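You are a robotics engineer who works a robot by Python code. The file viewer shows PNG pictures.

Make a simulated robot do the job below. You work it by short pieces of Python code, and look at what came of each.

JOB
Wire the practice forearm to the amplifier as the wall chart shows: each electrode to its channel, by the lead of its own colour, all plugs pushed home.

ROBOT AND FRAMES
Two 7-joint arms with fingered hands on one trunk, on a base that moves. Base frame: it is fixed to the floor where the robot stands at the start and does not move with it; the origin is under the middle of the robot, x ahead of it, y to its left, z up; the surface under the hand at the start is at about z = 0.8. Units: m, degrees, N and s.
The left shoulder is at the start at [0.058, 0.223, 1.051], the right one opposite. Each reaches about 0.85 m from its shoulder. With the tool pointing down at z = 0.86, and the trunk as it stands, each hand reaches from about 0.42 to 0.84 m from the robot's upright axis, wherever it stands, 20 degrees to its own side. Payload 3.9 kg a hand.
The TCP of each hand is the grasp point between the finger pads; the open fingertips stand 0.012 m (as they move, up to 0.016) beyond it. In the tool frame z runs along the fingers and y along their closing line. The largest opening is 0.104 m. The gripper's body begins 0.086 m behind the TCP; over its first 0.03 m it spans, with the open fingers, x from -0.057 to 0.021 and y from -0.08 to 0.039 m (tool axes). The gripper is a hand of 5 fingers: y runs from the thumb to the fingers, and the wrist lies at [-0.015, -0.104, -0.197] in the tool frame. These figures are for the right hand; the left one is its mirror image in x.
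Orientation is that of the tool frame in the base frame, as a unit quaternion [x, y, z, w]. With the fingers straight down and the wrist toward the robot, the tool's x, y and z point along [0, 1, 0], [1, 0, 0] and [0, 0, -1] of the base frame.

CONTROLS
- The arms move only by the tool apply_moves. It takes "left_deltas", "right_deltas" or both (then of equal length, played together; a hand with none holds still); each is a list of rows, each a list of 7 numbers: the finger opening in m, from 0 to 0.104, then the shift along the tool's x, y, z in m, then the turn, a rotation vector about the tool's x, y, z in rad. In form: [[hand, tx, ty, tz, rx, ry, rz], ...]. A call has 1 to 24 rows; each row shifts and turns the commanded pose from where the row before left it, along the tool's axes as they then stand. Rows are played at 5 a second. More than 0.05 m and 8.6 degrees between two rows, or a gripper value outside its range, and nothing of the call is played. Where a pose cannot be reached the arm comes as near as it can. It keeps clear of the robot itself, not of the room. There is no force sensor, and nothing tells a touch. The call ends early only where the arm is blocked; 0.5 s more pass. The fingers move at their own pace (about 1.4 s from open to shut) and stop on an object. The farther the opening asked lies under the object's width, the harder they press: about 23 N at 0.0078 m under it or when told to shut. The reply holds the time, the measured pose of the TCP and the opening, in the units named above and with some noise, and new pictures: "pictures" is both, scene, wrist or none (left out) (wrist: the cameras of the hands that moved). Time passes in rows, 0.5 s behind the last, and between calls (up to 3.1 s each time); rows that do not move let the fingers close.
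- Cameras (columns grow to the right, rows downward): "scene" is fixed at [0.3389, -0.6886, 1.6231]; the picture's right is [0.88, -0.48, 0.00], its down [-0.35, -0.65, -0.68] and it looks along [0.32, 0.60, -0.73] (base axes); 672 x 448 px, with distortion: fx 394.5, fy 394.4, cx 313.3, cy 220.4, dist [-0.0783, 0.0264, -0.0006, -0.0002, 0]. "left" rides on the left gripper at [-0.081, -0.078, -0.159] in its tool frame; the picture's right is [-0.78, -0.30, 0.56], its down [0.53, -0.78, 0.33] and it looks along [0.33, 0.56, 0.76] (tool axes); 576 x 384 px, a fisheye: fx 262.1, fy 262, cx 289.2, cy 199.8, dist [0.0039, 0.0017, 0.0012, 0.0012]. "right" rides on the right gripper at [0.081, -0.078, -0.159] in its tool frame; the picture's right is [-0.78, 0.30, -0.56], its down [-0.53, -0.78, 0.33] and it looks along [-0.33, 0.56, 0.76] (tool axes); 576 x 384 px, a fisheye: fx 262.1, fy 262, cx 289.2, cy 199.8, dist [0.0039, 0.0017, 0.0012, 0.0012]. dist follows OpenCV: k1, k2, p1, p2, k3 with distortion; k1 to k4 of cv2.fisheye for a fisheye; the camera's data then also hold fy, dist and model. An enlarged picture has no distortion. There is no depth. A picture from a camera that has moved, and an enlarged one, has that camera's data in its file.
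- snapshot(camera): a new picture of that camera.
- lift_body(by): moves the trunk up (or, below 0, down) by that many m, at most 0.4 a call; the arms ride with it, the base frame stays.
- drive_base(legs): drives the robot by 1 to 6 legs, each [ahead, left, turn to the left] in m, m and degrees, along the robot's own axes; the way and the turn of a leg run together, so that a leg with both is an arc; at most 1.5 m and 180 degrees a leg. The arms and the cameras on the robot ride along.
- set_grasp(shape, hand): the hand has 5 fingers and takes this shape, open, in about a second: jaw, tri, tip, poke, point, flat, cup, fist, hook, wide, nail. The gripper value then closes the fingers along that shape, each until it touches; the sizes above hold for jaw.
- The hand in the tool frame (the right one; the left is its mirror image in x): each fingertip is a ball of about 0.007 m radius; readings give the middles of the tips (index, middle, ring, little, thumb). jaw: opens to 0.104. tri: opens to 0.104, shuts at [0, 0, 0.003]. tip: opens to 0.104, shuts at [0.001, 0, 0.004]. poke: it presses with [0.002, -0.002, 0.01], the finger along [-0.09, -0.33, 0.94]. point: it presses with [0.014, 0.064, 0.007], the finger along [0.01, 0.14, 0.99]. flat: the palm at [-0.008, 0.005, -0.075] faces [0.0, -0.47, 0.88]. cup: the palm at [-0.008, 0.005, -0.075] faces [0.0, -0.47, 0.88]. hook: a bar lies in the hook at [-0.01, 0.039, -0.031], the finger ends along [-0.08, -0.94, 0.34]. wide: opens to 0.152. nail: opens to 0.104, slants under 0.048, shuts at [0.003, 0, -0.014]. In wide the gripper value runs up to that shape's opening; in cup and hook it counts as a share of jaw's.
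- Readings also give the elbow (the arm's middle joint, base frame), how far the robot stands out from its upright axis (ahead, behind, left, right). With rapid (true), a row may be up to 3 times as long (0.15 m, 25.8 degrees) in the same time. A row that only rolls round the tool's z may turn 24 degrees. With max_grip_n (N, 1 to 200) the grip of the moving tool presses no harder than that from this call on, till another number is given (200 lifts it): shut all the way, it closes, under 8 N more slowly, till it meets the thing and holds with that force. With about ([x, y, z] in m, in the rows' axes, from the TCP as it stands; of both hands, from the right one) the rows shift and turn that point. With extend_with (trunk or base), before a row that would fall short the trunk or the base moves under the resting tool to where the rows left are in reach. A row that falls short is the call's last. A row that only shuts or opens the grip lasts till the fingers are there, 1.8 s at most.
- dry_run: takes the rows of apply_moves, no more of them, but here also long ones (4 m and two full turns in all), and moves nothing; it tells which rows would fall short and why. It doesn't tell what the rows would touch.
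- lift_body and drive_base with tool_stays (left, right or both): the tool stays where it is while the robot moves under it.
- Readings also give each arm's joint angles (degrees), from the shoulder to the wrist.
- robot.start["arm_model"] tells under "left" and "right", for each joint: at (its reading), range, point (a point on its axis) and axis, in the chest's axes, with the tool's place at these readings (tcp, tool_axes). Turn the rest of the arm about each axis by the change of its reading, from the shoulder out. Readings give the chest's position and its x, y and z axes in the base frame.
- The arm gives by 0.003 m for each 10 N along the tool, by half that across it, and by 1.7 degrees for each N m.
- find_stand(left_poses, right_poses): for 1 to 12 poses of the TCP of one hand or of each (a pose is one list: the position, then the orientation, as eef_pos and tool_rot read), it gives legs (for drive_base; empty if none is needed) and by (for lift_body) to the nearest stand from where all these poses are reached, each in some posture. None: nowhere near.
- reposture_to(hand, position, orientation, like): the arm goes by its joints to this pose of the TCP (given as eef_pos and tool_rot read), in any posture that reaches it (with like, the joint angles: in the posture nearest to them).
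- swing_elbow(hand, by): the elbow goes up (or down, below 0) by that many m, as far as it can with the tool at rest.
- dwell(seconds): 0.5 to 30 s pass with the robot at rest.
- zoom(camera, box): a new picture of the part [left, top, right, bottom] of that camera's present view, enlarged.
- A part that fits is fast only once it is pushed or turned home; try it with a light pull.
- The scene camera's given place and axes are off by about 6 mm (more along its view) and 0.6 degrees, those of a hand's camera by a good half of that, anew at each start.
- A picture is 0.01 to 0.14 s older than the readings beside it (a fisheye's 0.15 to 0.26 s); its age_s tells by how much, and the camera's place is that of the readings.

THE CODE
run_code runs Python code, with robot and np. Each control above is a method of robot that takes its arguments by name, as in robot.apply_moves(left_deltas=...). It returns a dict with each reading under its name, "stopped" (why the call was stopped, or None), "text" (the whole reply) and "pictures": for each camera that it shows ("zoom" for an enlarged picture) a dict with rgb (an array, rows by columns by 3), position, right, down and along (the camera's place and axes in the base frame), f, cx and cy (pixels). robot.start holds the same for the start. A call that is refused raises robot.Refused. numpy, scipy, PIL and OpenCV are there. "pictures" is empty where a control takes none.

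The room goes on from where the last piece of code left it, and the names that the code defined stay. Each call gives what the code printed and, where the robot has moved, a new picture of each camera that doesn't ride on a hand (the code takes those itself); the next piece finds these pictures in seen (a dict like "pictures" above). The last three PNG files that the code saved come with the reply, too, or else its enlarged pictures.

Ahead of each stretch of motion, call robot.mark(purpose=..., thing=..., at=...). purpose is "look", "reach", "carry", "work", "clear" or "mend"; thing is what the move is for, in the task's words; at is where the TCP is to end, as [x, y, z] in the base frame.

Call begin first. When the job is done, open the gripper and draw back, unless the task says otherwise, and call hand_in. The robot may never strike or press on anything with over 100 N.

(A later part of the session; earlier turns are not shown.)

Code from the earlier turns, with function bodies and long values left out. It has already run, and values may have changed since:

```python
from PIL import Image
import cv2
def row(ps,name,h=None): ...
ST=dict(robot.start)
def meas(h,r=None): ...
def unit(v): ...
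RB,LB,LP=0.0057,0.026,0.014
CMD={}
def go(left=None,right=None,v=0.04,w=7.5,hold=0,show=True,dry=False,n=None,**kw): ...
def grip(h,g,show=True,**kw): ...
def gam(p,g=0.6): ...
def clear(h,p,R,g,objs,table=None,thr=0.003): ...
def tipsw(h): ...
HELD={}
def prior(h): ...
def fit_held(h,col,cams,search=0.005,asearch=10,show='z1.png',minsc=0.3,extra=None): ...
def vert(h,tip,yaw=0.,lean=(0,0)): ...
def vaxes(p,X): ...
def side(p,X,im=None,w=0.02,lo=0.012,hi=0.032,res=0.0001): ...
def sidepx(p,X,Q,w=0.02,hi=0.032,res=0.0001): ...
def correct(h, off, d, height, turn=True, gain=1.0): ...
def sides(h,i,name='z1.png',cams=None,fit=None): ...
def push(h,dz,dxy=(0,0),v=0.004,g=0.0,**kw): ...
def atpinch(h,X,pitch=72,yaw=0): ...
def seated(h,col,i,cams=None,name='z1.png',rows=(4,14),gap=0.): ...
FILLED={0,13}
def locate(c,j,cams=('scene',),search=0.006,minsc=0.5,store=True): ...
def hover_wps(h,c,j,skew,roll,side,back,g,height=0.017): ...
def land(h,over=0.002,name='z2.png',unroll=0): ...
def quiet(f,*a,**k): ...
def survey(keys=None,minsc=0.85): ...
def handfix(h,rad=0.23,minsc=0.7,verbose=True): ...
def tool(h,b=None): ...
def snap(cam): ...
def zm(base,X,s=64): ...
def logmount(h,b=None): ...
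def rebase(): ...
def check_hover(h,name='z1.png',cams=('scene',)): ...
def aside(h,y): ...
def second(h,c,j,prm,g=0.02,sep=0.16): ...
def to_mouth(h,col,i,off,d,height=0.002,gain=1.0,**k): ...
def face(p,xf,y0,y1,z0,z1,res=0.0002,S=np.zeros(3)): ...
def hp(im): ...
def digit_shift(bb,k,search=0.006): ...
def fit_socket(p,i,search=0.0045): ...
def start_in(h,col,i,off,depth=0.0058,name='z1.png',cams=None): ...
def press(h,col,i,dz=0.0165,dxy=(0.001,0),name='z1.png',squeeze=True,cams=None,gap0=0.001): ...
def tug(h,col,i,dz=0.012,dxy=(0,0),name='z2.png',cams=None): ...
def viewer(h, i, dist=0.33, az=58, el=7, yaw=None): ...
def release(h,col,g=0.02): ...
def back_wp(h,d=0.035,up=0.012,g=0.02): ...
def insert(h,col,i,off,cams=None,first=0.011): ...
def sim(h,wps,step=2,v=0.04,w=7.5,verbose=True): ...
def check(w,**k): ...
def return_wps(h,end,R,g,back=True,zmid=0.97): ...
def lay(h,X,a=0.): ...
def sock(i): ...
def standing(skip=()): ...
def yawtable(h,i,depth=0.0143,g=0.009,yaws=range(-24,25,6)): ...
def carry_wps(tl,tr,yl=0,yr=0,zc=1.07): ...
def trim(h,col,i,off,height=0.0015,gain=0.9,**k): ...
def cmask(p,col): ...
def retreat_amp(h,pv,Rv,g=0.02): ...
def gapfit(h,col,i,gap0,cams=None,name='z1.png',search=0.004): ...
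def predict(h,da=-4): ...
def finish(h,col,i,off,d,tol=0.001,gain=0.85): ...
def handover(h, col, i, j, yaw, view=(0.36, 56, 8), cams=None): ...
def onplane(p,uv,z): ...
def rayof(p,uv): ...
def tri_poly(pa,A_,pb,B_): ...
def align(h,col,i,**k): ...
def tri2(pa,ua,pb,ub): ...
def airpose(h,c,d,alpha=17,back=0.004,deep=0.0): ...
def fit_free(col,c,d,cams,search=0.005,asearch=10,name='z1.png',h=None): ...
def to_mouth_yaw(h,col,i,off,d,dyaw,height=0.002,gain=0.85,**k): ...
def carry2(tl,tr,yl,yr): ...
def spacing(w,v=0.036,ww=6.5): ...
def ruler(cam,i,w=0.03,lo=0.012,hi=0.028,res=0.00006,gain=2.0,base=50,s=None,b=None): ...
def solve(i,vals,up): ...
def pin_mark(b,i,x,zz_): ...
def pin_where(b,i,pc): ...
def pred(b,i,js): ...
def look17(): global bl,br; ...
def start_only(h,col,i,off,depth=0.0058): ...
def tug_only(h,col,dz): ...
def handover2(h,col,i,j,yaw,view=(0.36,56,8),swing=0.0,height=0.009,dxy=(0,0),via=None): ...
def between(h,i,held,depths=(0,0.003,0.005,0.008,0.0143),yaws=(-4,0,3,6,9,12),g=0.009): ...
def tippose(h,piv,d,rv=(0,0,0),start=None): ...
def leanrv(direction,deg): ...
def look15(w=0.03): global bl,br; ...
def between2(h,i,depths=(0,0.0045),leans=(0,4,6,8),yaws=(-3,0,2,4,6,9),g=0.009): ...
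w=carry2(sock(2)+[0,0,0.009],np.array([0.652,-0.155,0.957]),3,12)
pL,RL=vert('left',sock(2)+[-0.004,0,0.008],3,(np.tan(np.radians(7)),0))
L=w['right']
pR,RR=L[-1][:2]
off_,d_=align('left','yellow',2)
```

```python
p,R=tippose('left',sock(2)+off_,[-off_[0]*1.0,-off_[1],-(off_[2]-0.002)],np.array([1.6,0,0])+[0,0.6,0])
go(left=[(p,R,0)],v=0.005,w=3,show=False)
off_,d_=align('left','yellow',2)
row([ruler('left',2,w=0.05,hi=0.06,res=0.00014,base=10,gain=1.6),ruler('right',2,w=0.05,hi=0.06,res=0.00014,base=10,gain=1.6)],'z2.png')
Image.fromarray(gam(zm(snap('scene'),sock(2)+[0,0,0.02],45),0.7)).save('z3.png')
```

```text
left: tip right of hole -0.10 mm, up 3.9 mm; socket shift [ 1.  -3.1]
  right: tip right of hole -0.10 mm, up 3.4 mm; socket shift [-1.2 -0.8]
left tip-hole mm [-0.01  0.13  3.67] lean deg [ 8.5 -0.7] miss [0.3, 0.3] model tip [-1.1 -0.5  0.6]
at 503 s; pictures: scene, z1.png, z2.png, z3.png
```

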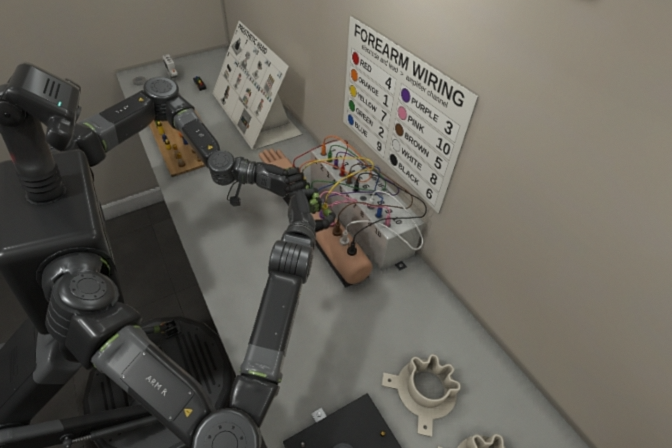

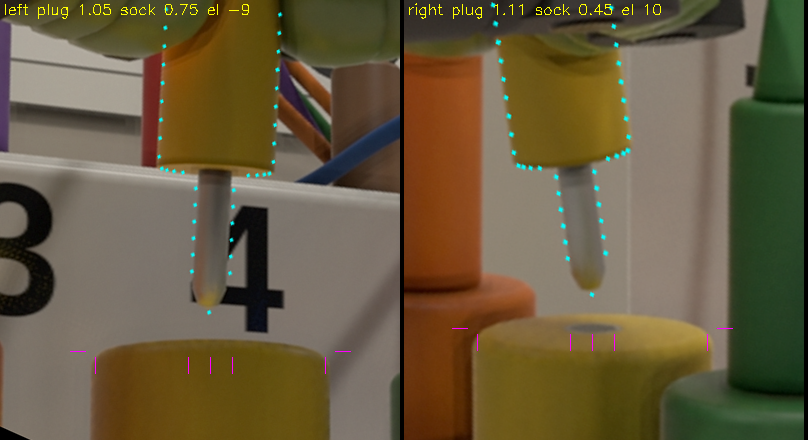

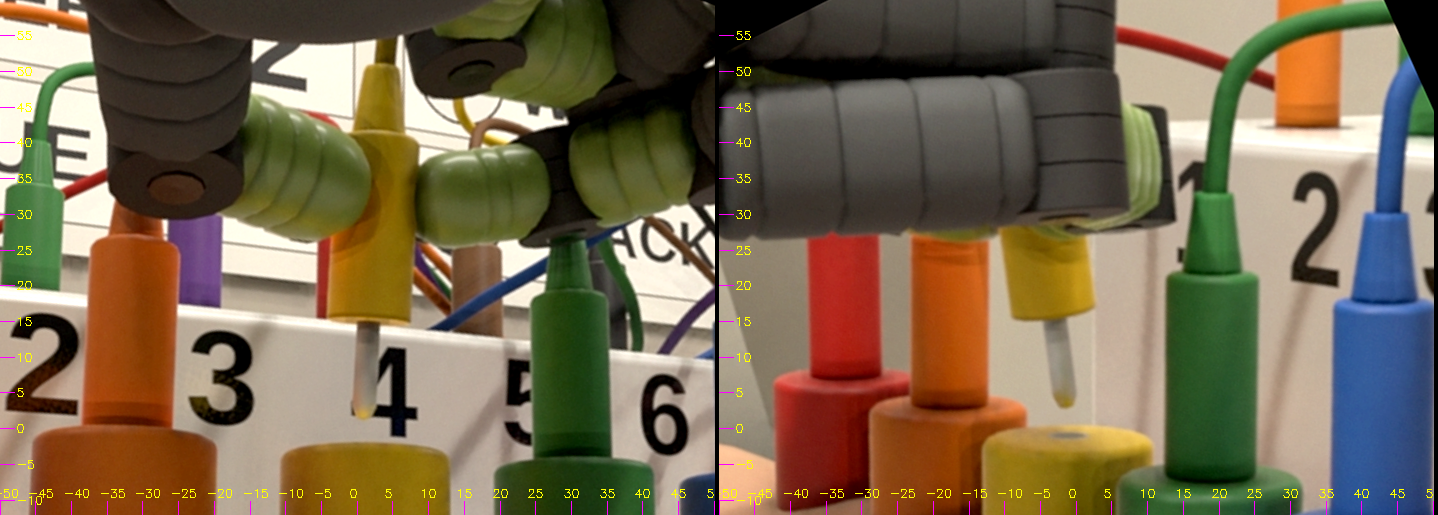

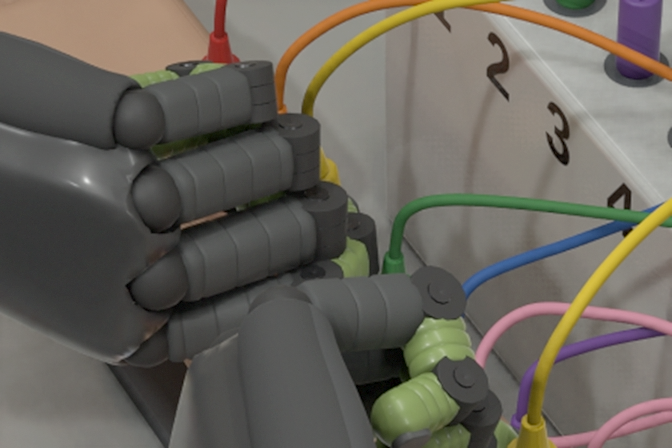

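```python
robot.mark(purpose='work',thing='yellow plug into the yellow electrode',at=list(CMD['left'][0]-[0,0,0.018]))
piv=sock(2)+off_
a=tippose('left',piv,[0,0,-0.0052]); b=tippose('left',piv,[0,0,-0.0092],leanrv([1,0],1.5))
go(left=[(a[0],a[1],0),(b[0],b[1],0)],v=0.003,w=2,show=False)
def look2(res=0.00011,w=0.045,hi=0.05):
    row([ruler('left',2,w=w,hi=hi,res=res,base=10,gain=1.6),ruler('right',2,w=w-0.01,hi=hi,res=res,base=10,gain=1.6)],'z1.png'); print('lag',np.round((meas('left')[0]-CMD['left'][0])*1e3,1),ST['left_fingertips'][0],ST['left_fingertips'][4])
look2()
```

```text
lag [-1.1 -0.3  3.1] [-0.0046, 0.0092, -0.0135] [-0.0034, -0.0133, -0.015]
at 504 s; pictures: scene, z1.png
```

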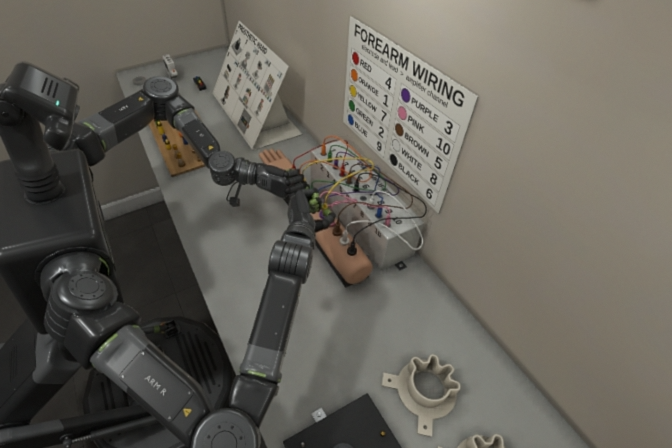

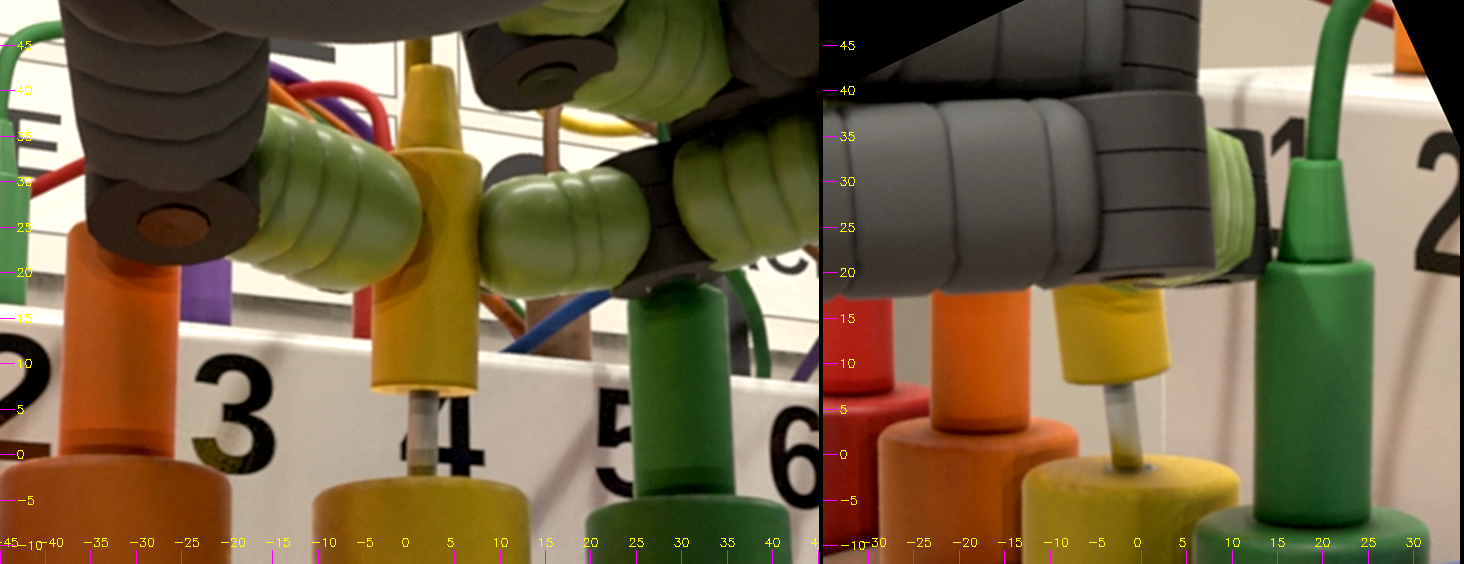

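```python
h='left'; p0,R0_=CMD[h]
robot.mark(purpose='work',thing='yellow plug, shift the grip to its neck to press it home between its neighbours',at=list(p0+[0,0,0.015]))
rows_=[(p0+[-0.001,0,0.001],R0_,0.0135,0.0008),(p0+[-0.004,0,0.003],R0_,0.0135,0.002),(p0+[-0.0035,0,0.0155],R0_,0.0135)]
go(left=rows_,v=0.005,show=False,max_grip_n=5); HELD.pop('left',None)
look2(hi=0.06,res=0.00012)
```

```text
lag [ 0.3 -1.   1.2] [-0.0024, 0.0141, -0.0141] [-0.0019, -0.0152, -0.0144]
at 506 s; pictures: scene, z1.png
```

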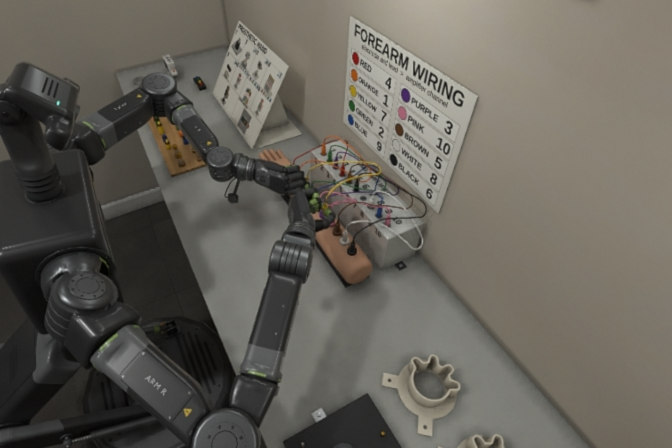

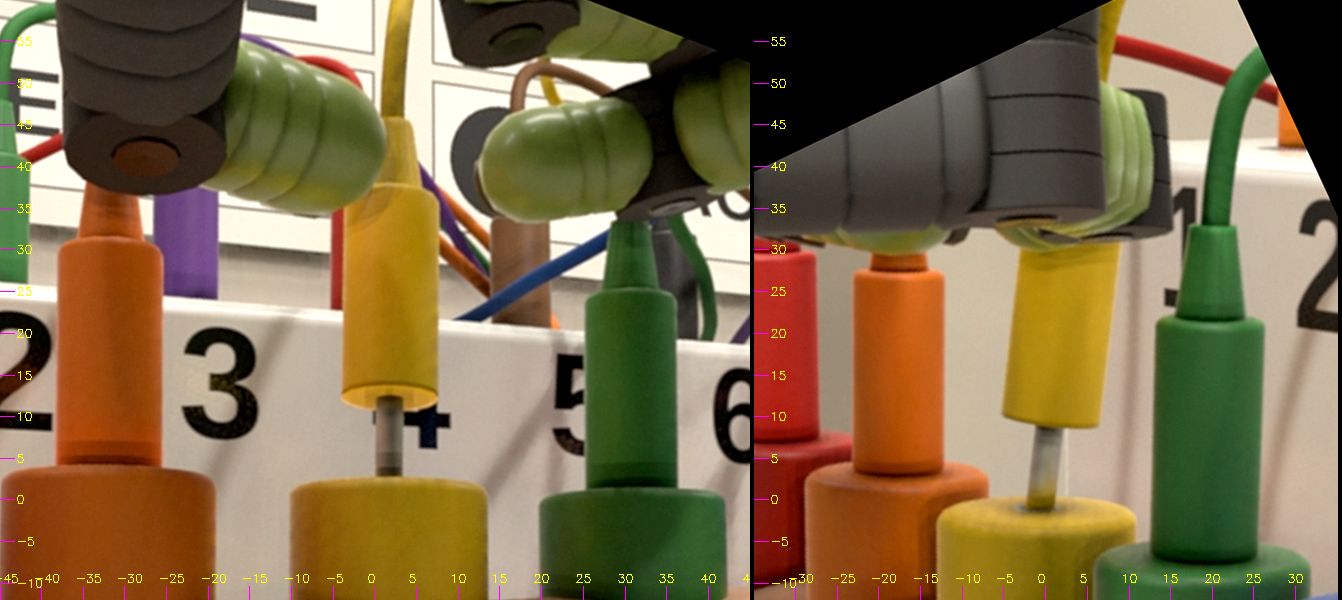

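```python
p0,R0_=CMD[h]
go(left=[(p0+[0.002,0,0.007],R0_,0.0135),(p0+[0.012,-0.0012,0.0075],R0_,0.0135)],v=0.005,show=False)
def look2(res=0.00012,w=0.045,hi=0.06):
    ims=[]
    for cam,ww in (('left',w),('right',w-0.01)):
        b=snap(cam); X=sock(2); dist=np.linalg.norm(X-b['position']); z=zm(b,X+[0,0,0.025],max(50,int(b['f']*0.11/dist)))
        ims.append(rule(z,X,ww,0.012,hi,res,1.6,10))
    row(ims,'z1.png'); print('lag',np.round((meas('left')[0]-CMD['left'][0])*1e3,1),ST['left_fingertips'][0],ST['left_fingertips'][4])
def rule(z,X,w,lo,hi,res,gain,base):
    im=side(z,X,w=w,lo=lo,hi=hi,res=res).astype(float); im=np.ascontiguousarray(np.clip((im-base)*gain,0,255).astype(np.uint8))
    for k in range(-int(w*200)*5,int(w*200)*5+1,5):
        x=int((k*0.001+w)/res); cv2.line(im,(x,im.shape[0]-14),(x,im.shape[0]),(255,0,255),1); cv2.putText(im,str(k),(x-8,im.shape[0]-18),0,0.4,(255,255,0),1)
    for k in range(-10,int(hi*1e3),5):
        y=int((hi-k*0.001)/res); cv2.line(im,(0,y),(14,y),(255,0,255),1); cv2.putText(im,str(k),(16,y+4),0,0.4,(255,255,0),1)
    return im
look2()
```

```text
lag [-1.1 -1.8  2.2] [-0.0024, 0.0141, -0.0141] [-0.003, -0.0146, -0.0145]
at 507 s; pictures: scene, z1.png
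```

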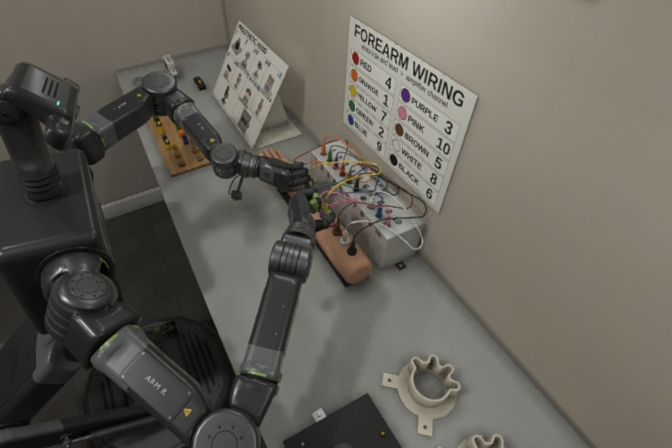

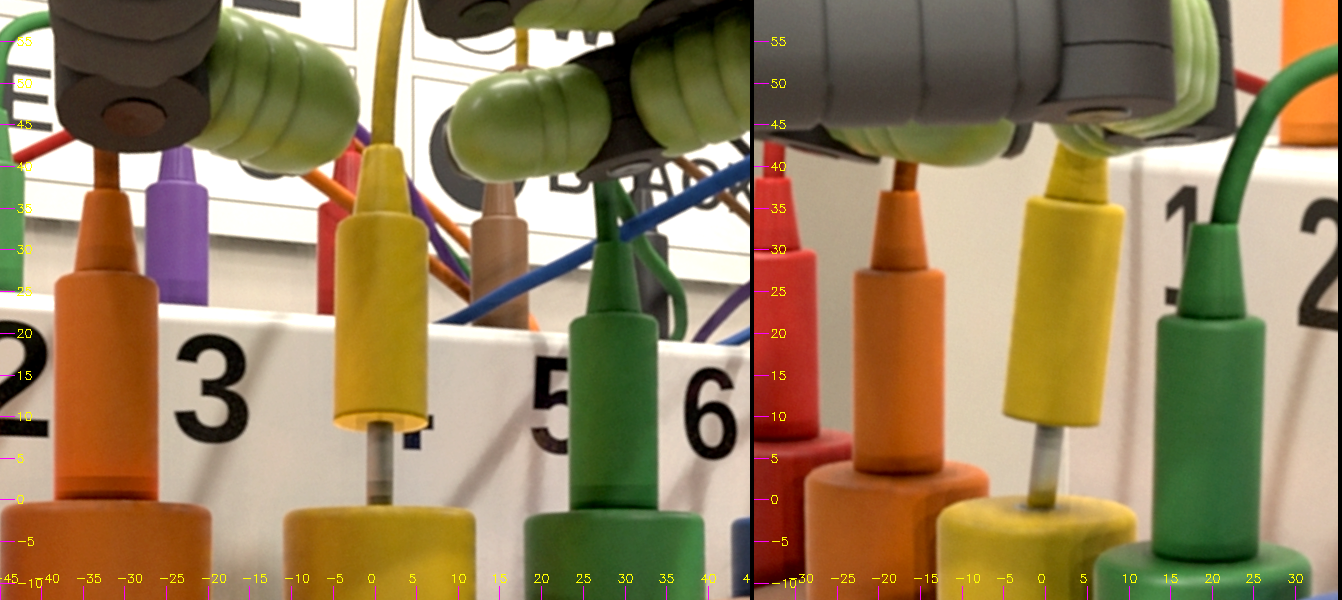

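```python
def unrule(b,i,x,z_):
    v,r,u=vaxes(b,sock(i)); P=sock(i)+r*x/1e3+u*z_/1e3; o=np.array(b['position']); return o,unit(P-o)
def tri_rule(i,A_,B_):
    (oa,ra),(ob,rb)=A_,B_; s=np.linalg.lstsq(np.stack([ra,-rb],1),ob-oa,rcond=None)[0]; a,b=oa+ra*s[0],ob+rb*s[1]; return np.round(((a+b)/2-sock(i))*1e3,1),round(np.linalg.norm(a-b)*1e3,1)
bl=snap('left'); br=snap('right')
sl=np.array([0.6,-1.0]); sr=np.array([-0.7,-1.2])     # where the socket's centre shows in each view
for nm,l,r_ in [('thumb',(-9.3,46.5),(-11.3,47.0)),('index',(15.8,44.8),(7.2,48.3)),('neck base',(0.8,33.8),(3.2,35.6)),('neck top',(1.1,42.0),(4.4,44.3)),('green top',(28.5,30.8),(20.5,33.0)),('orange top',(-32.3,37.0),(-17.4,37.0))]:
    print(nm,tri_rule(2,unrule(bl,2,*(np.array(l)-sl)),unrule(br,2,*(np.array(r_)-sr))))
print(np.round((tipsw('left')-sock(2))*1e3,1))
```

```text
thumb (array([-4.3, 12.3, 46.5]), np.float64(2.2))
index (array([ -1.5, -16.6,  48.8]), np.float64(1.2))
neck base (array([ 3.5, -1.7, 36.4]), np.float64(0.4))
neck top (array([ 4.3, -2.4, 45.1]), np.float64(0.0))
green top (array([  1.3, -33.8,  35.9]), np.float64(0.5))
orange top (array([ 0.3, 33.5, 35.6]), np.float64(1.4))
[[  3.3 -18.5  48.8]
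 [  1.7  10.1  46.2]]
at 507 s; pictures: none, as the robot has not moved
```

```python
p0,R0_=CMD[h]
go(left=[(p0+[0.003,0,-0.0045],R0_,0.0135)],v=0.003,show=False)
grip('left',0.0,max_grip_n=12)
look2()
```

```text
left grip 0.0 reads 0.0007 tips 0.0018 [-0.0101, 0.0038, -0.0135] [-0.003, -0.0106, -0.0151] t 509.4
lag [-1.6 -0.7  3.3] [-0.0101, 0.0038, -0.0135] [-0.003, -0.0106, -0.0151]
at 509 s; pictures: scene, z1.png
```

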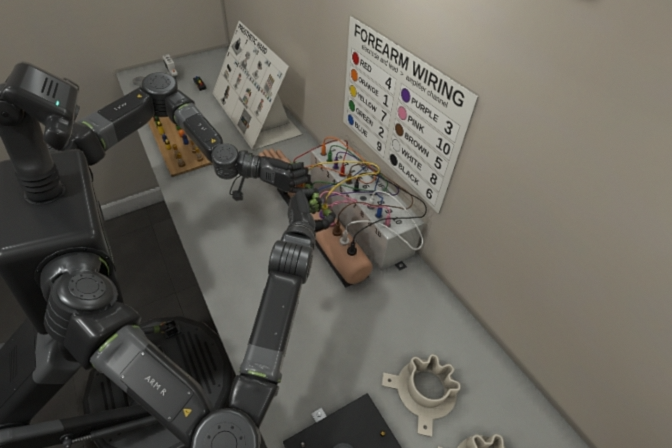

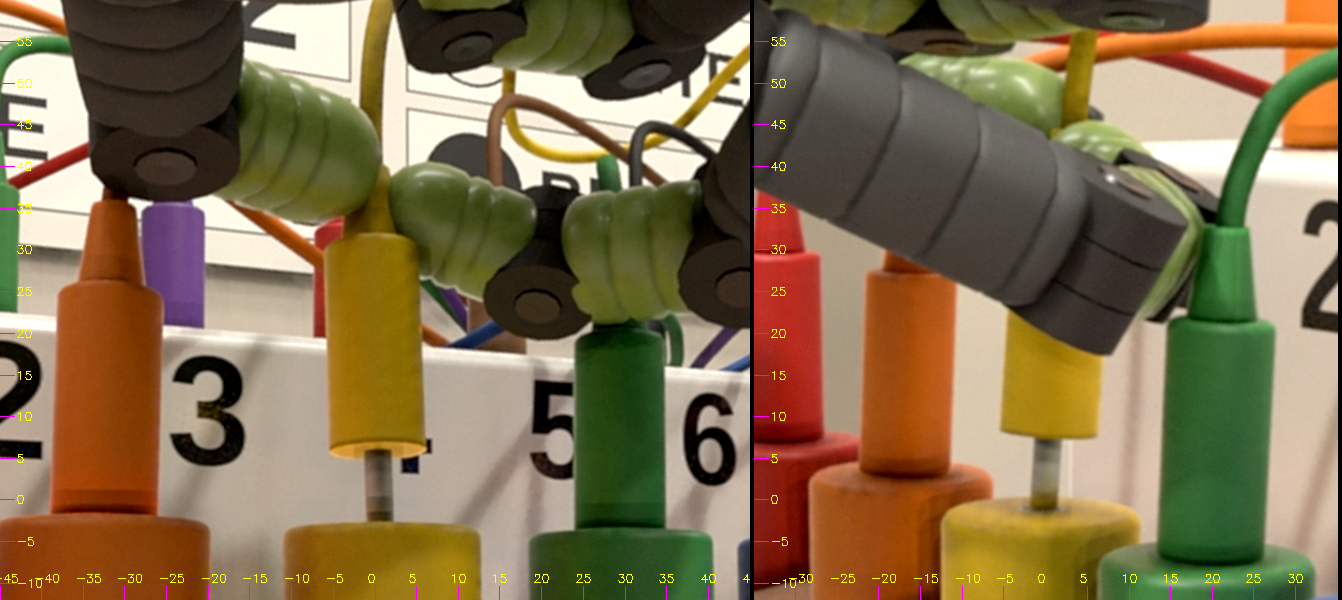

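```python
grip('left',0.0065,max_grip_n=200)
look2()
```

```text
left grip 0.0065 reads 0.0081 tips 0.0085 [-0.003, 0.0109, -0.0135] [-0.0018, -0.0118, -0.0151] t 510.5
lag [-2.  -0.1  1.6] [-0.003, 0.0109, -0.0135] [-0.0018, -0.0118, -0.0151]
at 511 s; pictures: scene, z1.png
```

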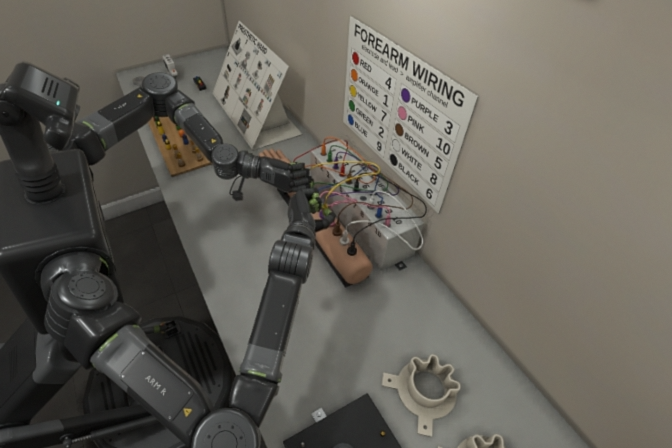

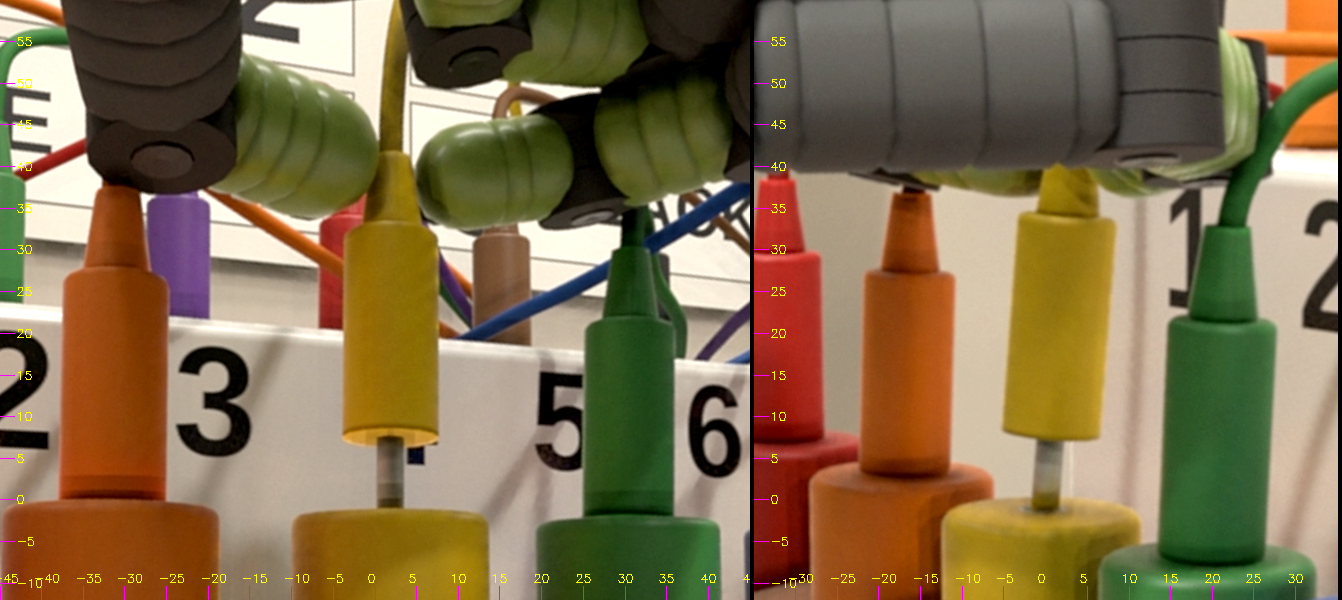

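```python
piv=tipsw('left').mean(0)
a=tippose('left',piv,[-0.0045,0,0],[0,0,-2]); b=tippose('left',piv,[-0.0048,0.0003,-0.005],[0,0,-2])
go(left=[(a[0],a[1],0.0065),(a[0]+[0,0,-0.001],a[1],0.003),(b[0],b[1],0.003)],v=0.003,show=False)
look2()
```

```text
lag [-0.6  0.3  3.3] [-0.0036, 0.0072, -0.0145] [-0.0022, -0.01, -0.0161]
at 512 s; pictures: scene, z1.png
```

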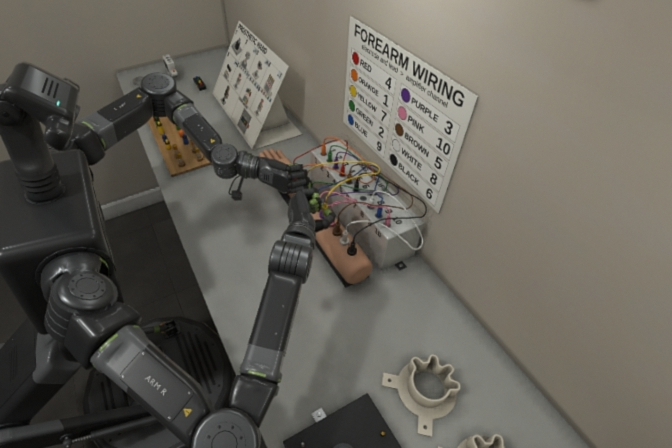

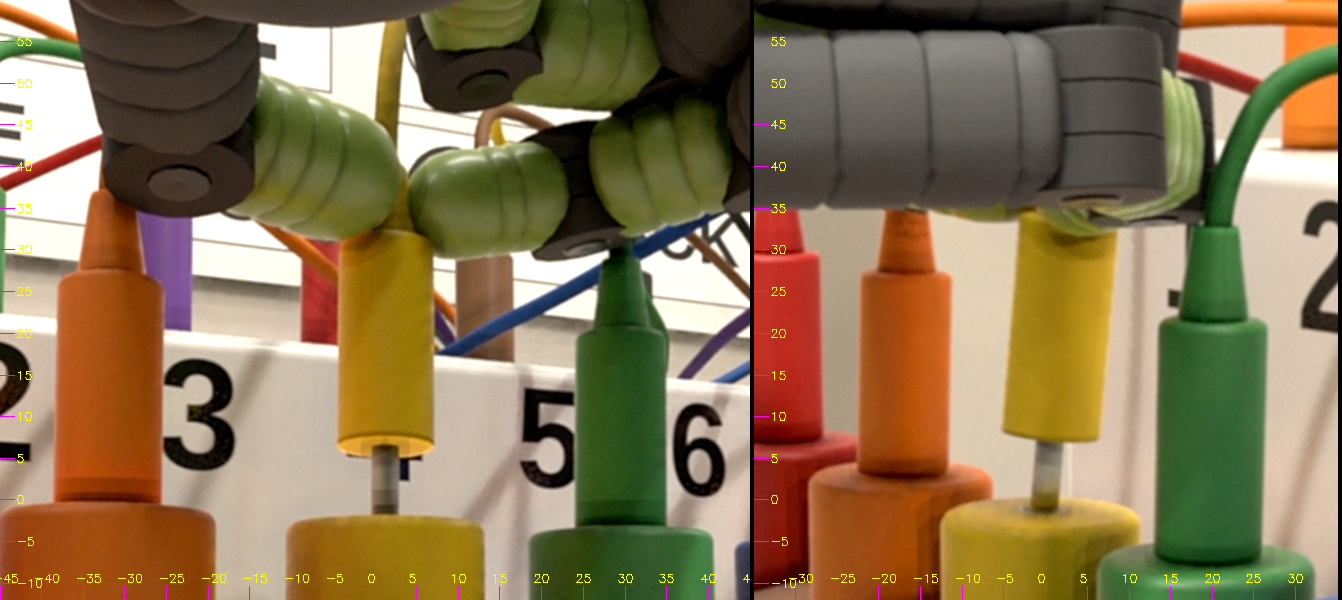

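```python
push('left',0.008,(-0.0012,0.0008),v=0.002,g=0.003,show=False)
look2()
```

```text
lag [-1.6 -1.5  8.5] [-0.0042, 0.0082, -0.0134] [-0.0008, -0.0097, -0.0146]
at 513 s; pictures: scene, z1.png
```

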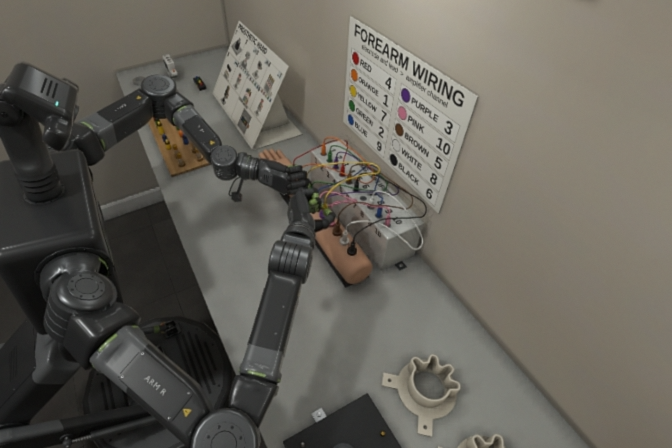

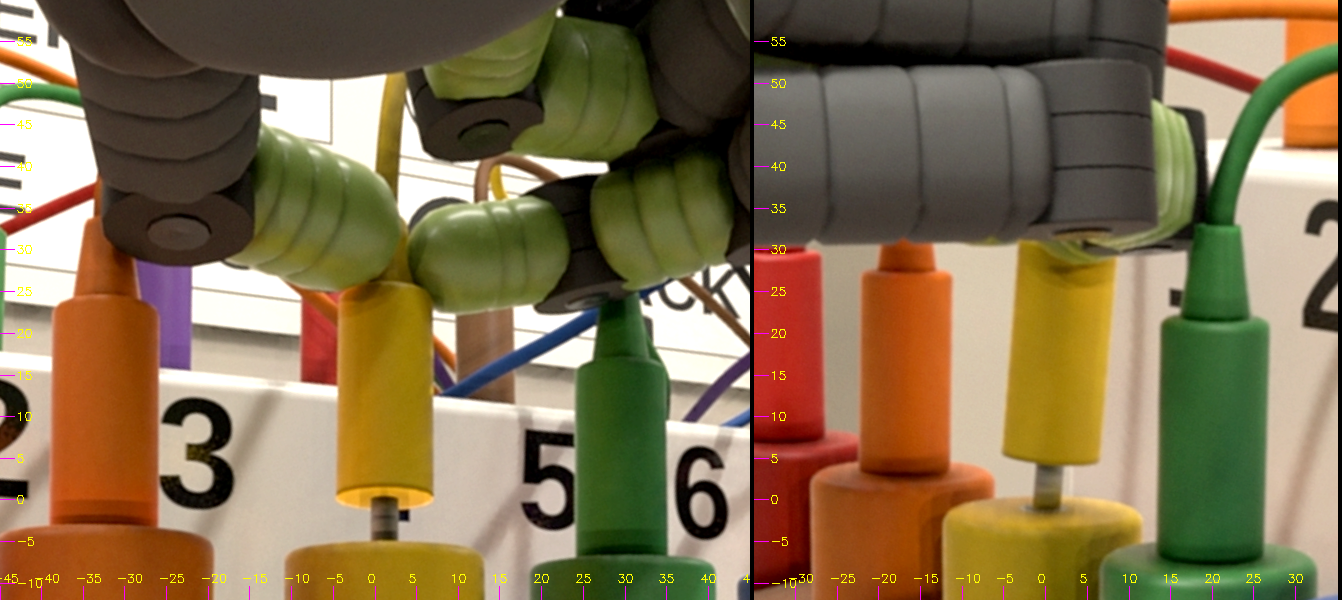

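```python
push('left',0.006,(-0.0025,0.0008),v=0.002,g=0.003,show=False)
look2()
```

```text
lag [-1.5 -1.2  7.8] [-0.0042, 0.0082, -0.0134] [-0.0008, -0.0099, -0.0162]
at 514 s; pictures: scene, z1.png
```

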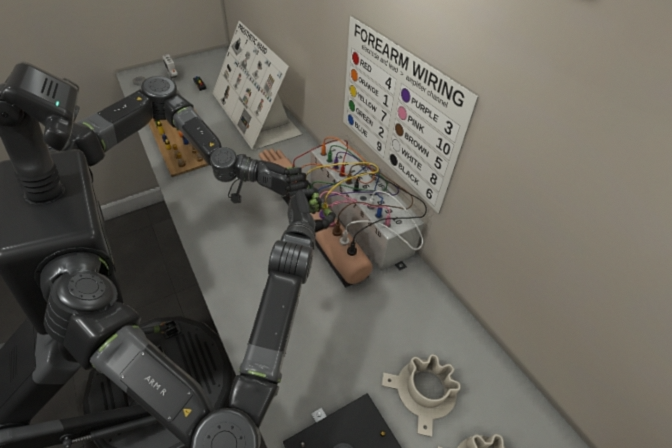

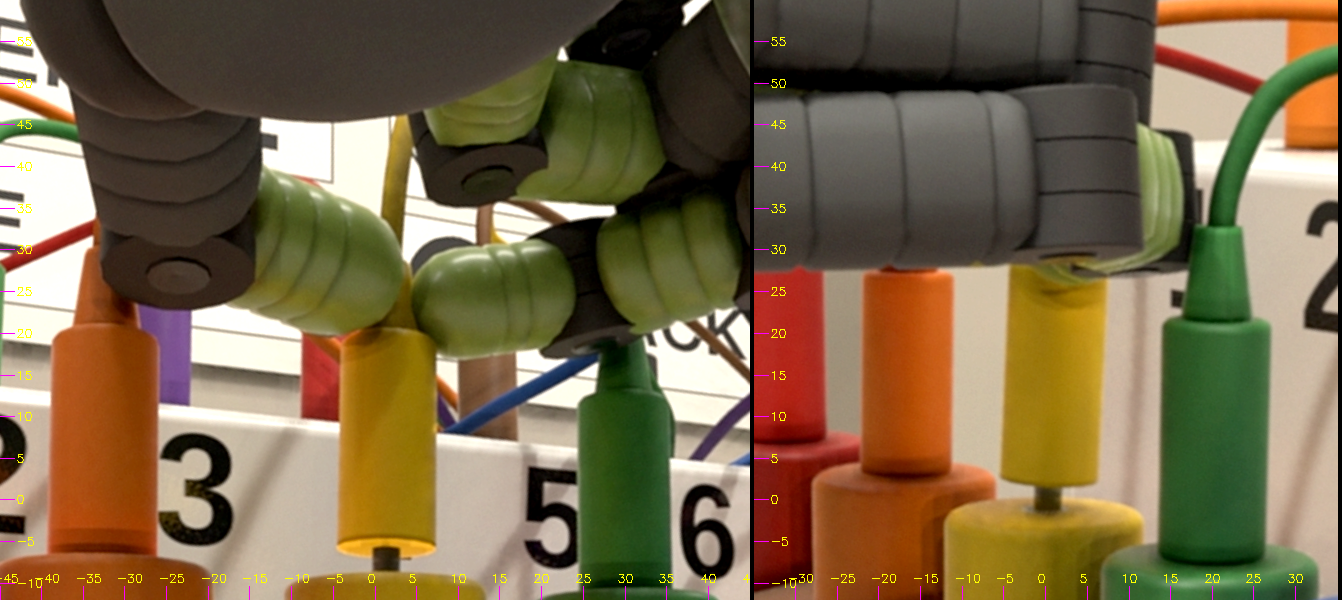

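```python
push('left',0.0065,(-0.0018,0.0005),v=0.002,g=0.003,show=False)
look2(); print(snap('left')['position'])
```

```text
lag [ 0.5 -1.1 14.1] [-0.0031, 0.0083, -0.0129] [-0.0015, -0.0089, -0.016]
[0.5268 0.0921 0.8541]
at 515 s; pictures: scene, z1.png
```

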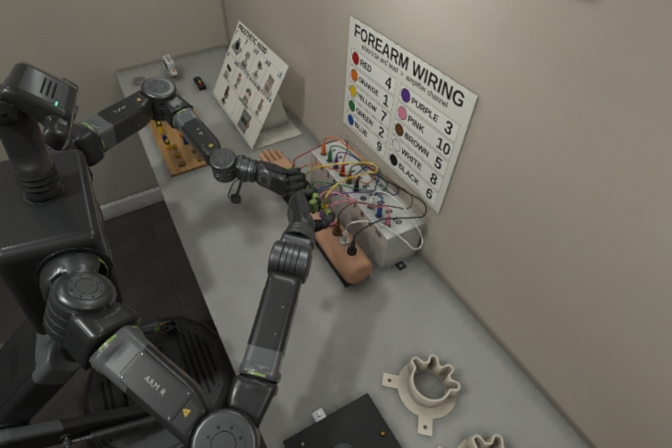

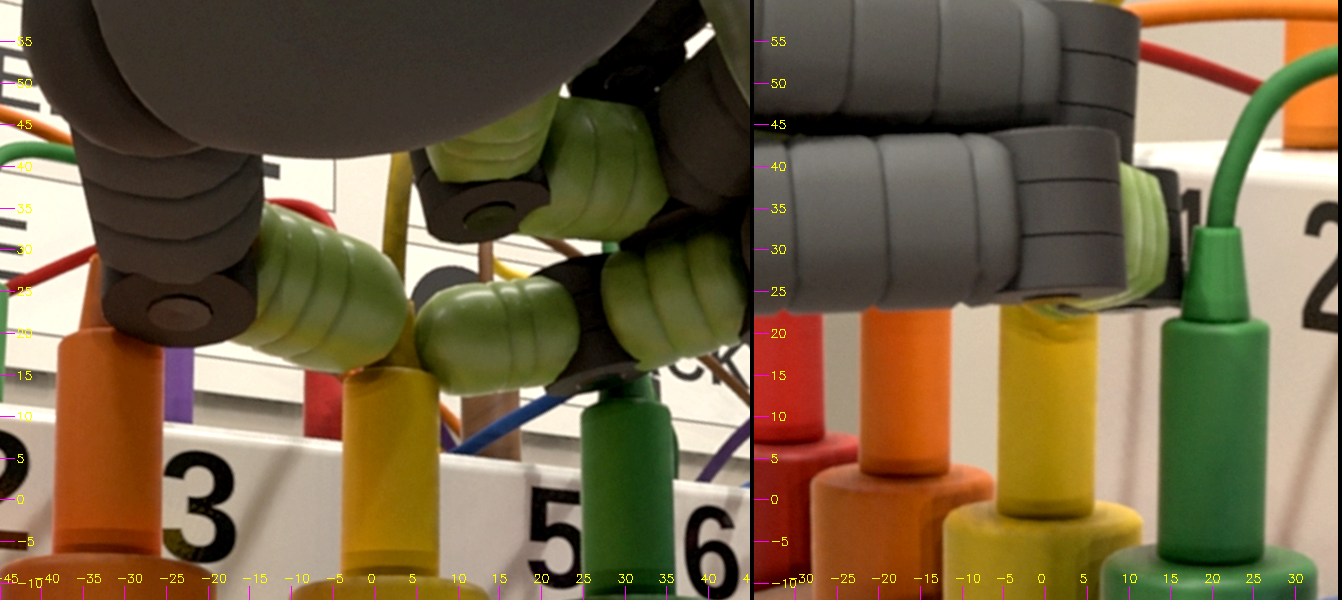

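```python
p0,R0_=CMD['left']
robot.mark(purpose='work',thing='light pull on the yellow plug',at=list(p0+[0.003,0,0.019]))
go(left=[(p0+[0.001,-0.0005,0.011],R0_,0.003),(p0+[0.0035,-0.0008,0.0135],R0_,0.003),(p0+[0.004,-0.0008,0.018],R0_,0.003)],v=0.004,show=False)
look2()
```

```text
lag [-3.5 -0.6  1.8] [-0.0038, 0.0076, -0.0135] [-0.0032, -0.0101, -0.0158]
at 517 s; pictures: scene, z1.png
```

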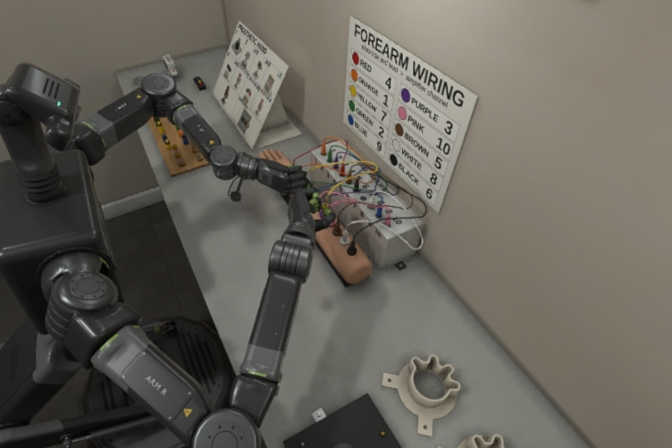

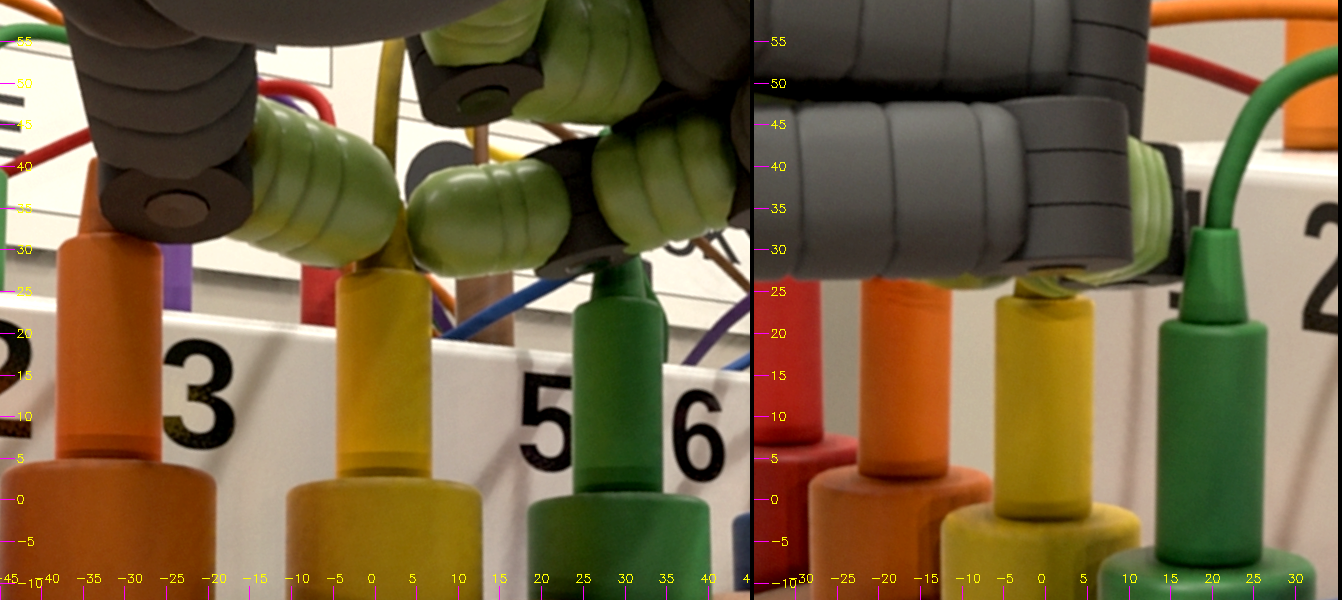

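```python
FILLED.add(2)
fs=fit_held('right','yellow',['left','scene'],show='z3.png',minsc=0.6,asearch=12)
pv,Rv=viewer('left',16,0.40,56,10); print(pv)
pr,Rr=vert('right',sock(16)+[-0.004,0,0.065],-1.5,(np.tan(np.radians(4)),0)); p0,R0_=CMD['right']; l0,RL0=CMD['left']
w=dict(left=[(l0+[-0.025,0,0.008],RL0,0.02,0.01),(l0+[-0.035,0.04,0.07],Rv,0.02),(pv+[-0.02,0,0.005],Rv,0.02),(pv,Rv,0.02)],
       right=[(p0+[0,0,0.012],R0_,0,0.003),(np.array([0.69,-0.14,1.045]),Rr,0),(pr+[-0.02,0,0.015],Rr,0),(pr,Rr,0,0.015)])
for h in w: print(h,[np.round(x[0],3) for x in w[h]])
oL=sim('left',w['left']);oR=sim('right',w['right']); spacing(w,0.03,6)
```

```text
right centre [ 7.5  0.6 -8.3] alpha 13.9 skew -2.1 miss mm [0.3, 1.6, 0.0] scores [0.91, 1.18, 0.69]
[0.715  0.0976 1.0292]
left [array([0.678, 0.013, 0.933]), array([0.668, 0.053, 0.995]), array([0.695, 0.098, 1.034]), array([0.715, 0.098, 1.029])]
right [array([ 0.662, -0.154,  1.001]), array([ 0.69 , -0.14 ,  1.045]), array([ 0.767, -0.121,  1.043]), array([ 0.787, -0.121,  1.028])]
left end q [ 132.   46. -124.  105.   10.   -0.   21.] j6 max -0 j5 -12..11 j7 20..25 max err mm 0.0 lowest elbow [0.43 0.4  1.05] max step 13
right end q [ 74.  39. -49.  97.  53. -34. -65.] j6 max -27 j5 48..87 j7 -85..-53 max err mm 0.0 lowest elbow [ 0.35 -0.45  0.95] max step 20
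[[0.03, 0.17, -0.06], [0.02, 0.17, -0.06], [0.02, 0.17, -0.07], [0.01, 0.17, -0.06], [-0.0, 0.18, -0.07], [-0.02, 0.19, -0.06], [-0.05, 0.19, -0.04], [-0.08, 0.21, -0.02], [-0.08, 0.22, -0.01], [-0.07, 0.22, 0.0]]
at 517 s; pictures: z3.png
```

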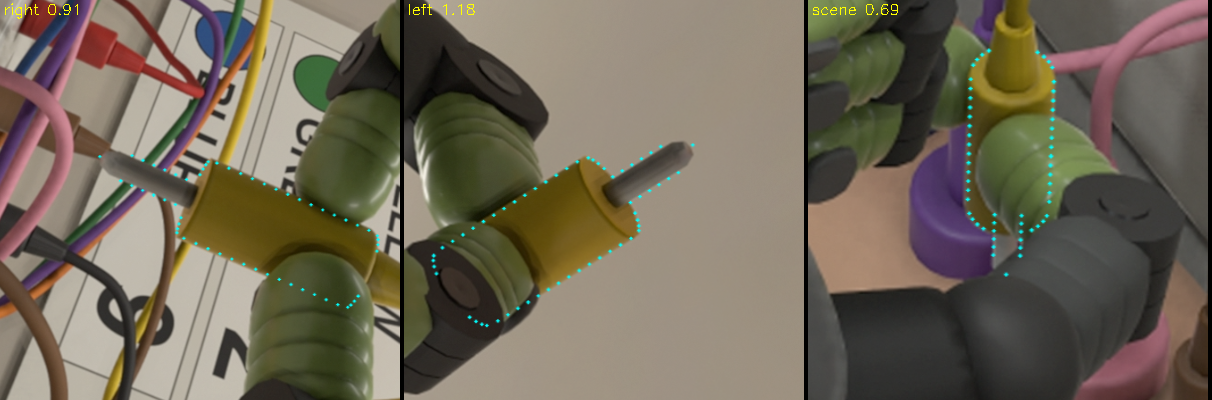

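```python
pv,Rv=viewer('left',16,0.40,55,10,yaw=8); print(pv)
w['left']=[(l0+[-0.025,0,0.008],RL0,0.02,0.01),(l0+[-0.035,0.05,0.07],Rv,0.02),(pv+[-0.02,0,0.005],Rv,0.02),(pv,Rv,0.02)]
oL=sim('left',w['left']);oR=sim('right',w['right']); spacing(w,0.03,6)
assert oL[:,5].max()<-12 and oL[:,10].min()>0.95
robot.mark(purpose='carry',thing='yellow lead, plug to channel 7',at=list(pr))
go(**w,v=0.028,w=5.5)
fs=fit_held('right','yellow',['left'],show=None)
X=np.array([0.778,-0.12,0.955])
bs=snap('scene'); bl=snap('left'); br=snap('right')
zl=zm(bl,X,100); zr=zm(br,X,170); zs=zm(bs,X,60)
row([gam(zl,0.7),gam(zr,0.7)],'z1.png'); row([gam(zs,0.7)],'z2.png')
```

```text
[0.7389 0.1538 1.0292]
left end q [ 128.   49. -116.  109.   29.  -24.    3.] j6 max -24 j5 -12..29 j7 3..25 max err mm 0.0 lowest elbow [0.43 0.4  1.05] max step 15
right end q [ 74.  39. -49.  97.  53. -34. -65.] j6 max -27 j5 48..87 j7 -85..-53 max err mm 0.0 lowest elbow [ 0.35 -0.45  0.95] max step 20
[[0.03, 0.17, -0.06], [0.02, 0.17, -0.06], [0.01, 0.17, -0.06], [0.01, 0.18, -0.05], [-0.0, 0.2, -0.04], [-0.02, 0.22, -0.04], [-0.04, 0.24, -0.03], [-0.06, 0.26, -0.02], [-0.06, 0.27, -0.01], [-0.05, 0.27, 0.0]]
left p [0.7377 0.1539 1.0287] gap 0.0197 elbow z 1.15 q [ 126   49 -114  109   29  -25    2] | err mm [-1.2  0.1 -0.5] deg [ 0.1 -0.2  0.1]
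right p [ 0.7864 -0.1197  1.0264] gap 0.0053 elbow z 0.96 q [ 76  41 -53  98  52 -31 -62] | err mm [-0.3  1.2 -1.5] deg [-0.1  0.3  0. ]
right centre [ 8.2 -0.6 -9.5] alpha 12.4 skew -1.0 miss mm [0.1, 0.3] scores [1.11, 1.1]
at 521 s; pictures: scene, z1.png, z2.png
```

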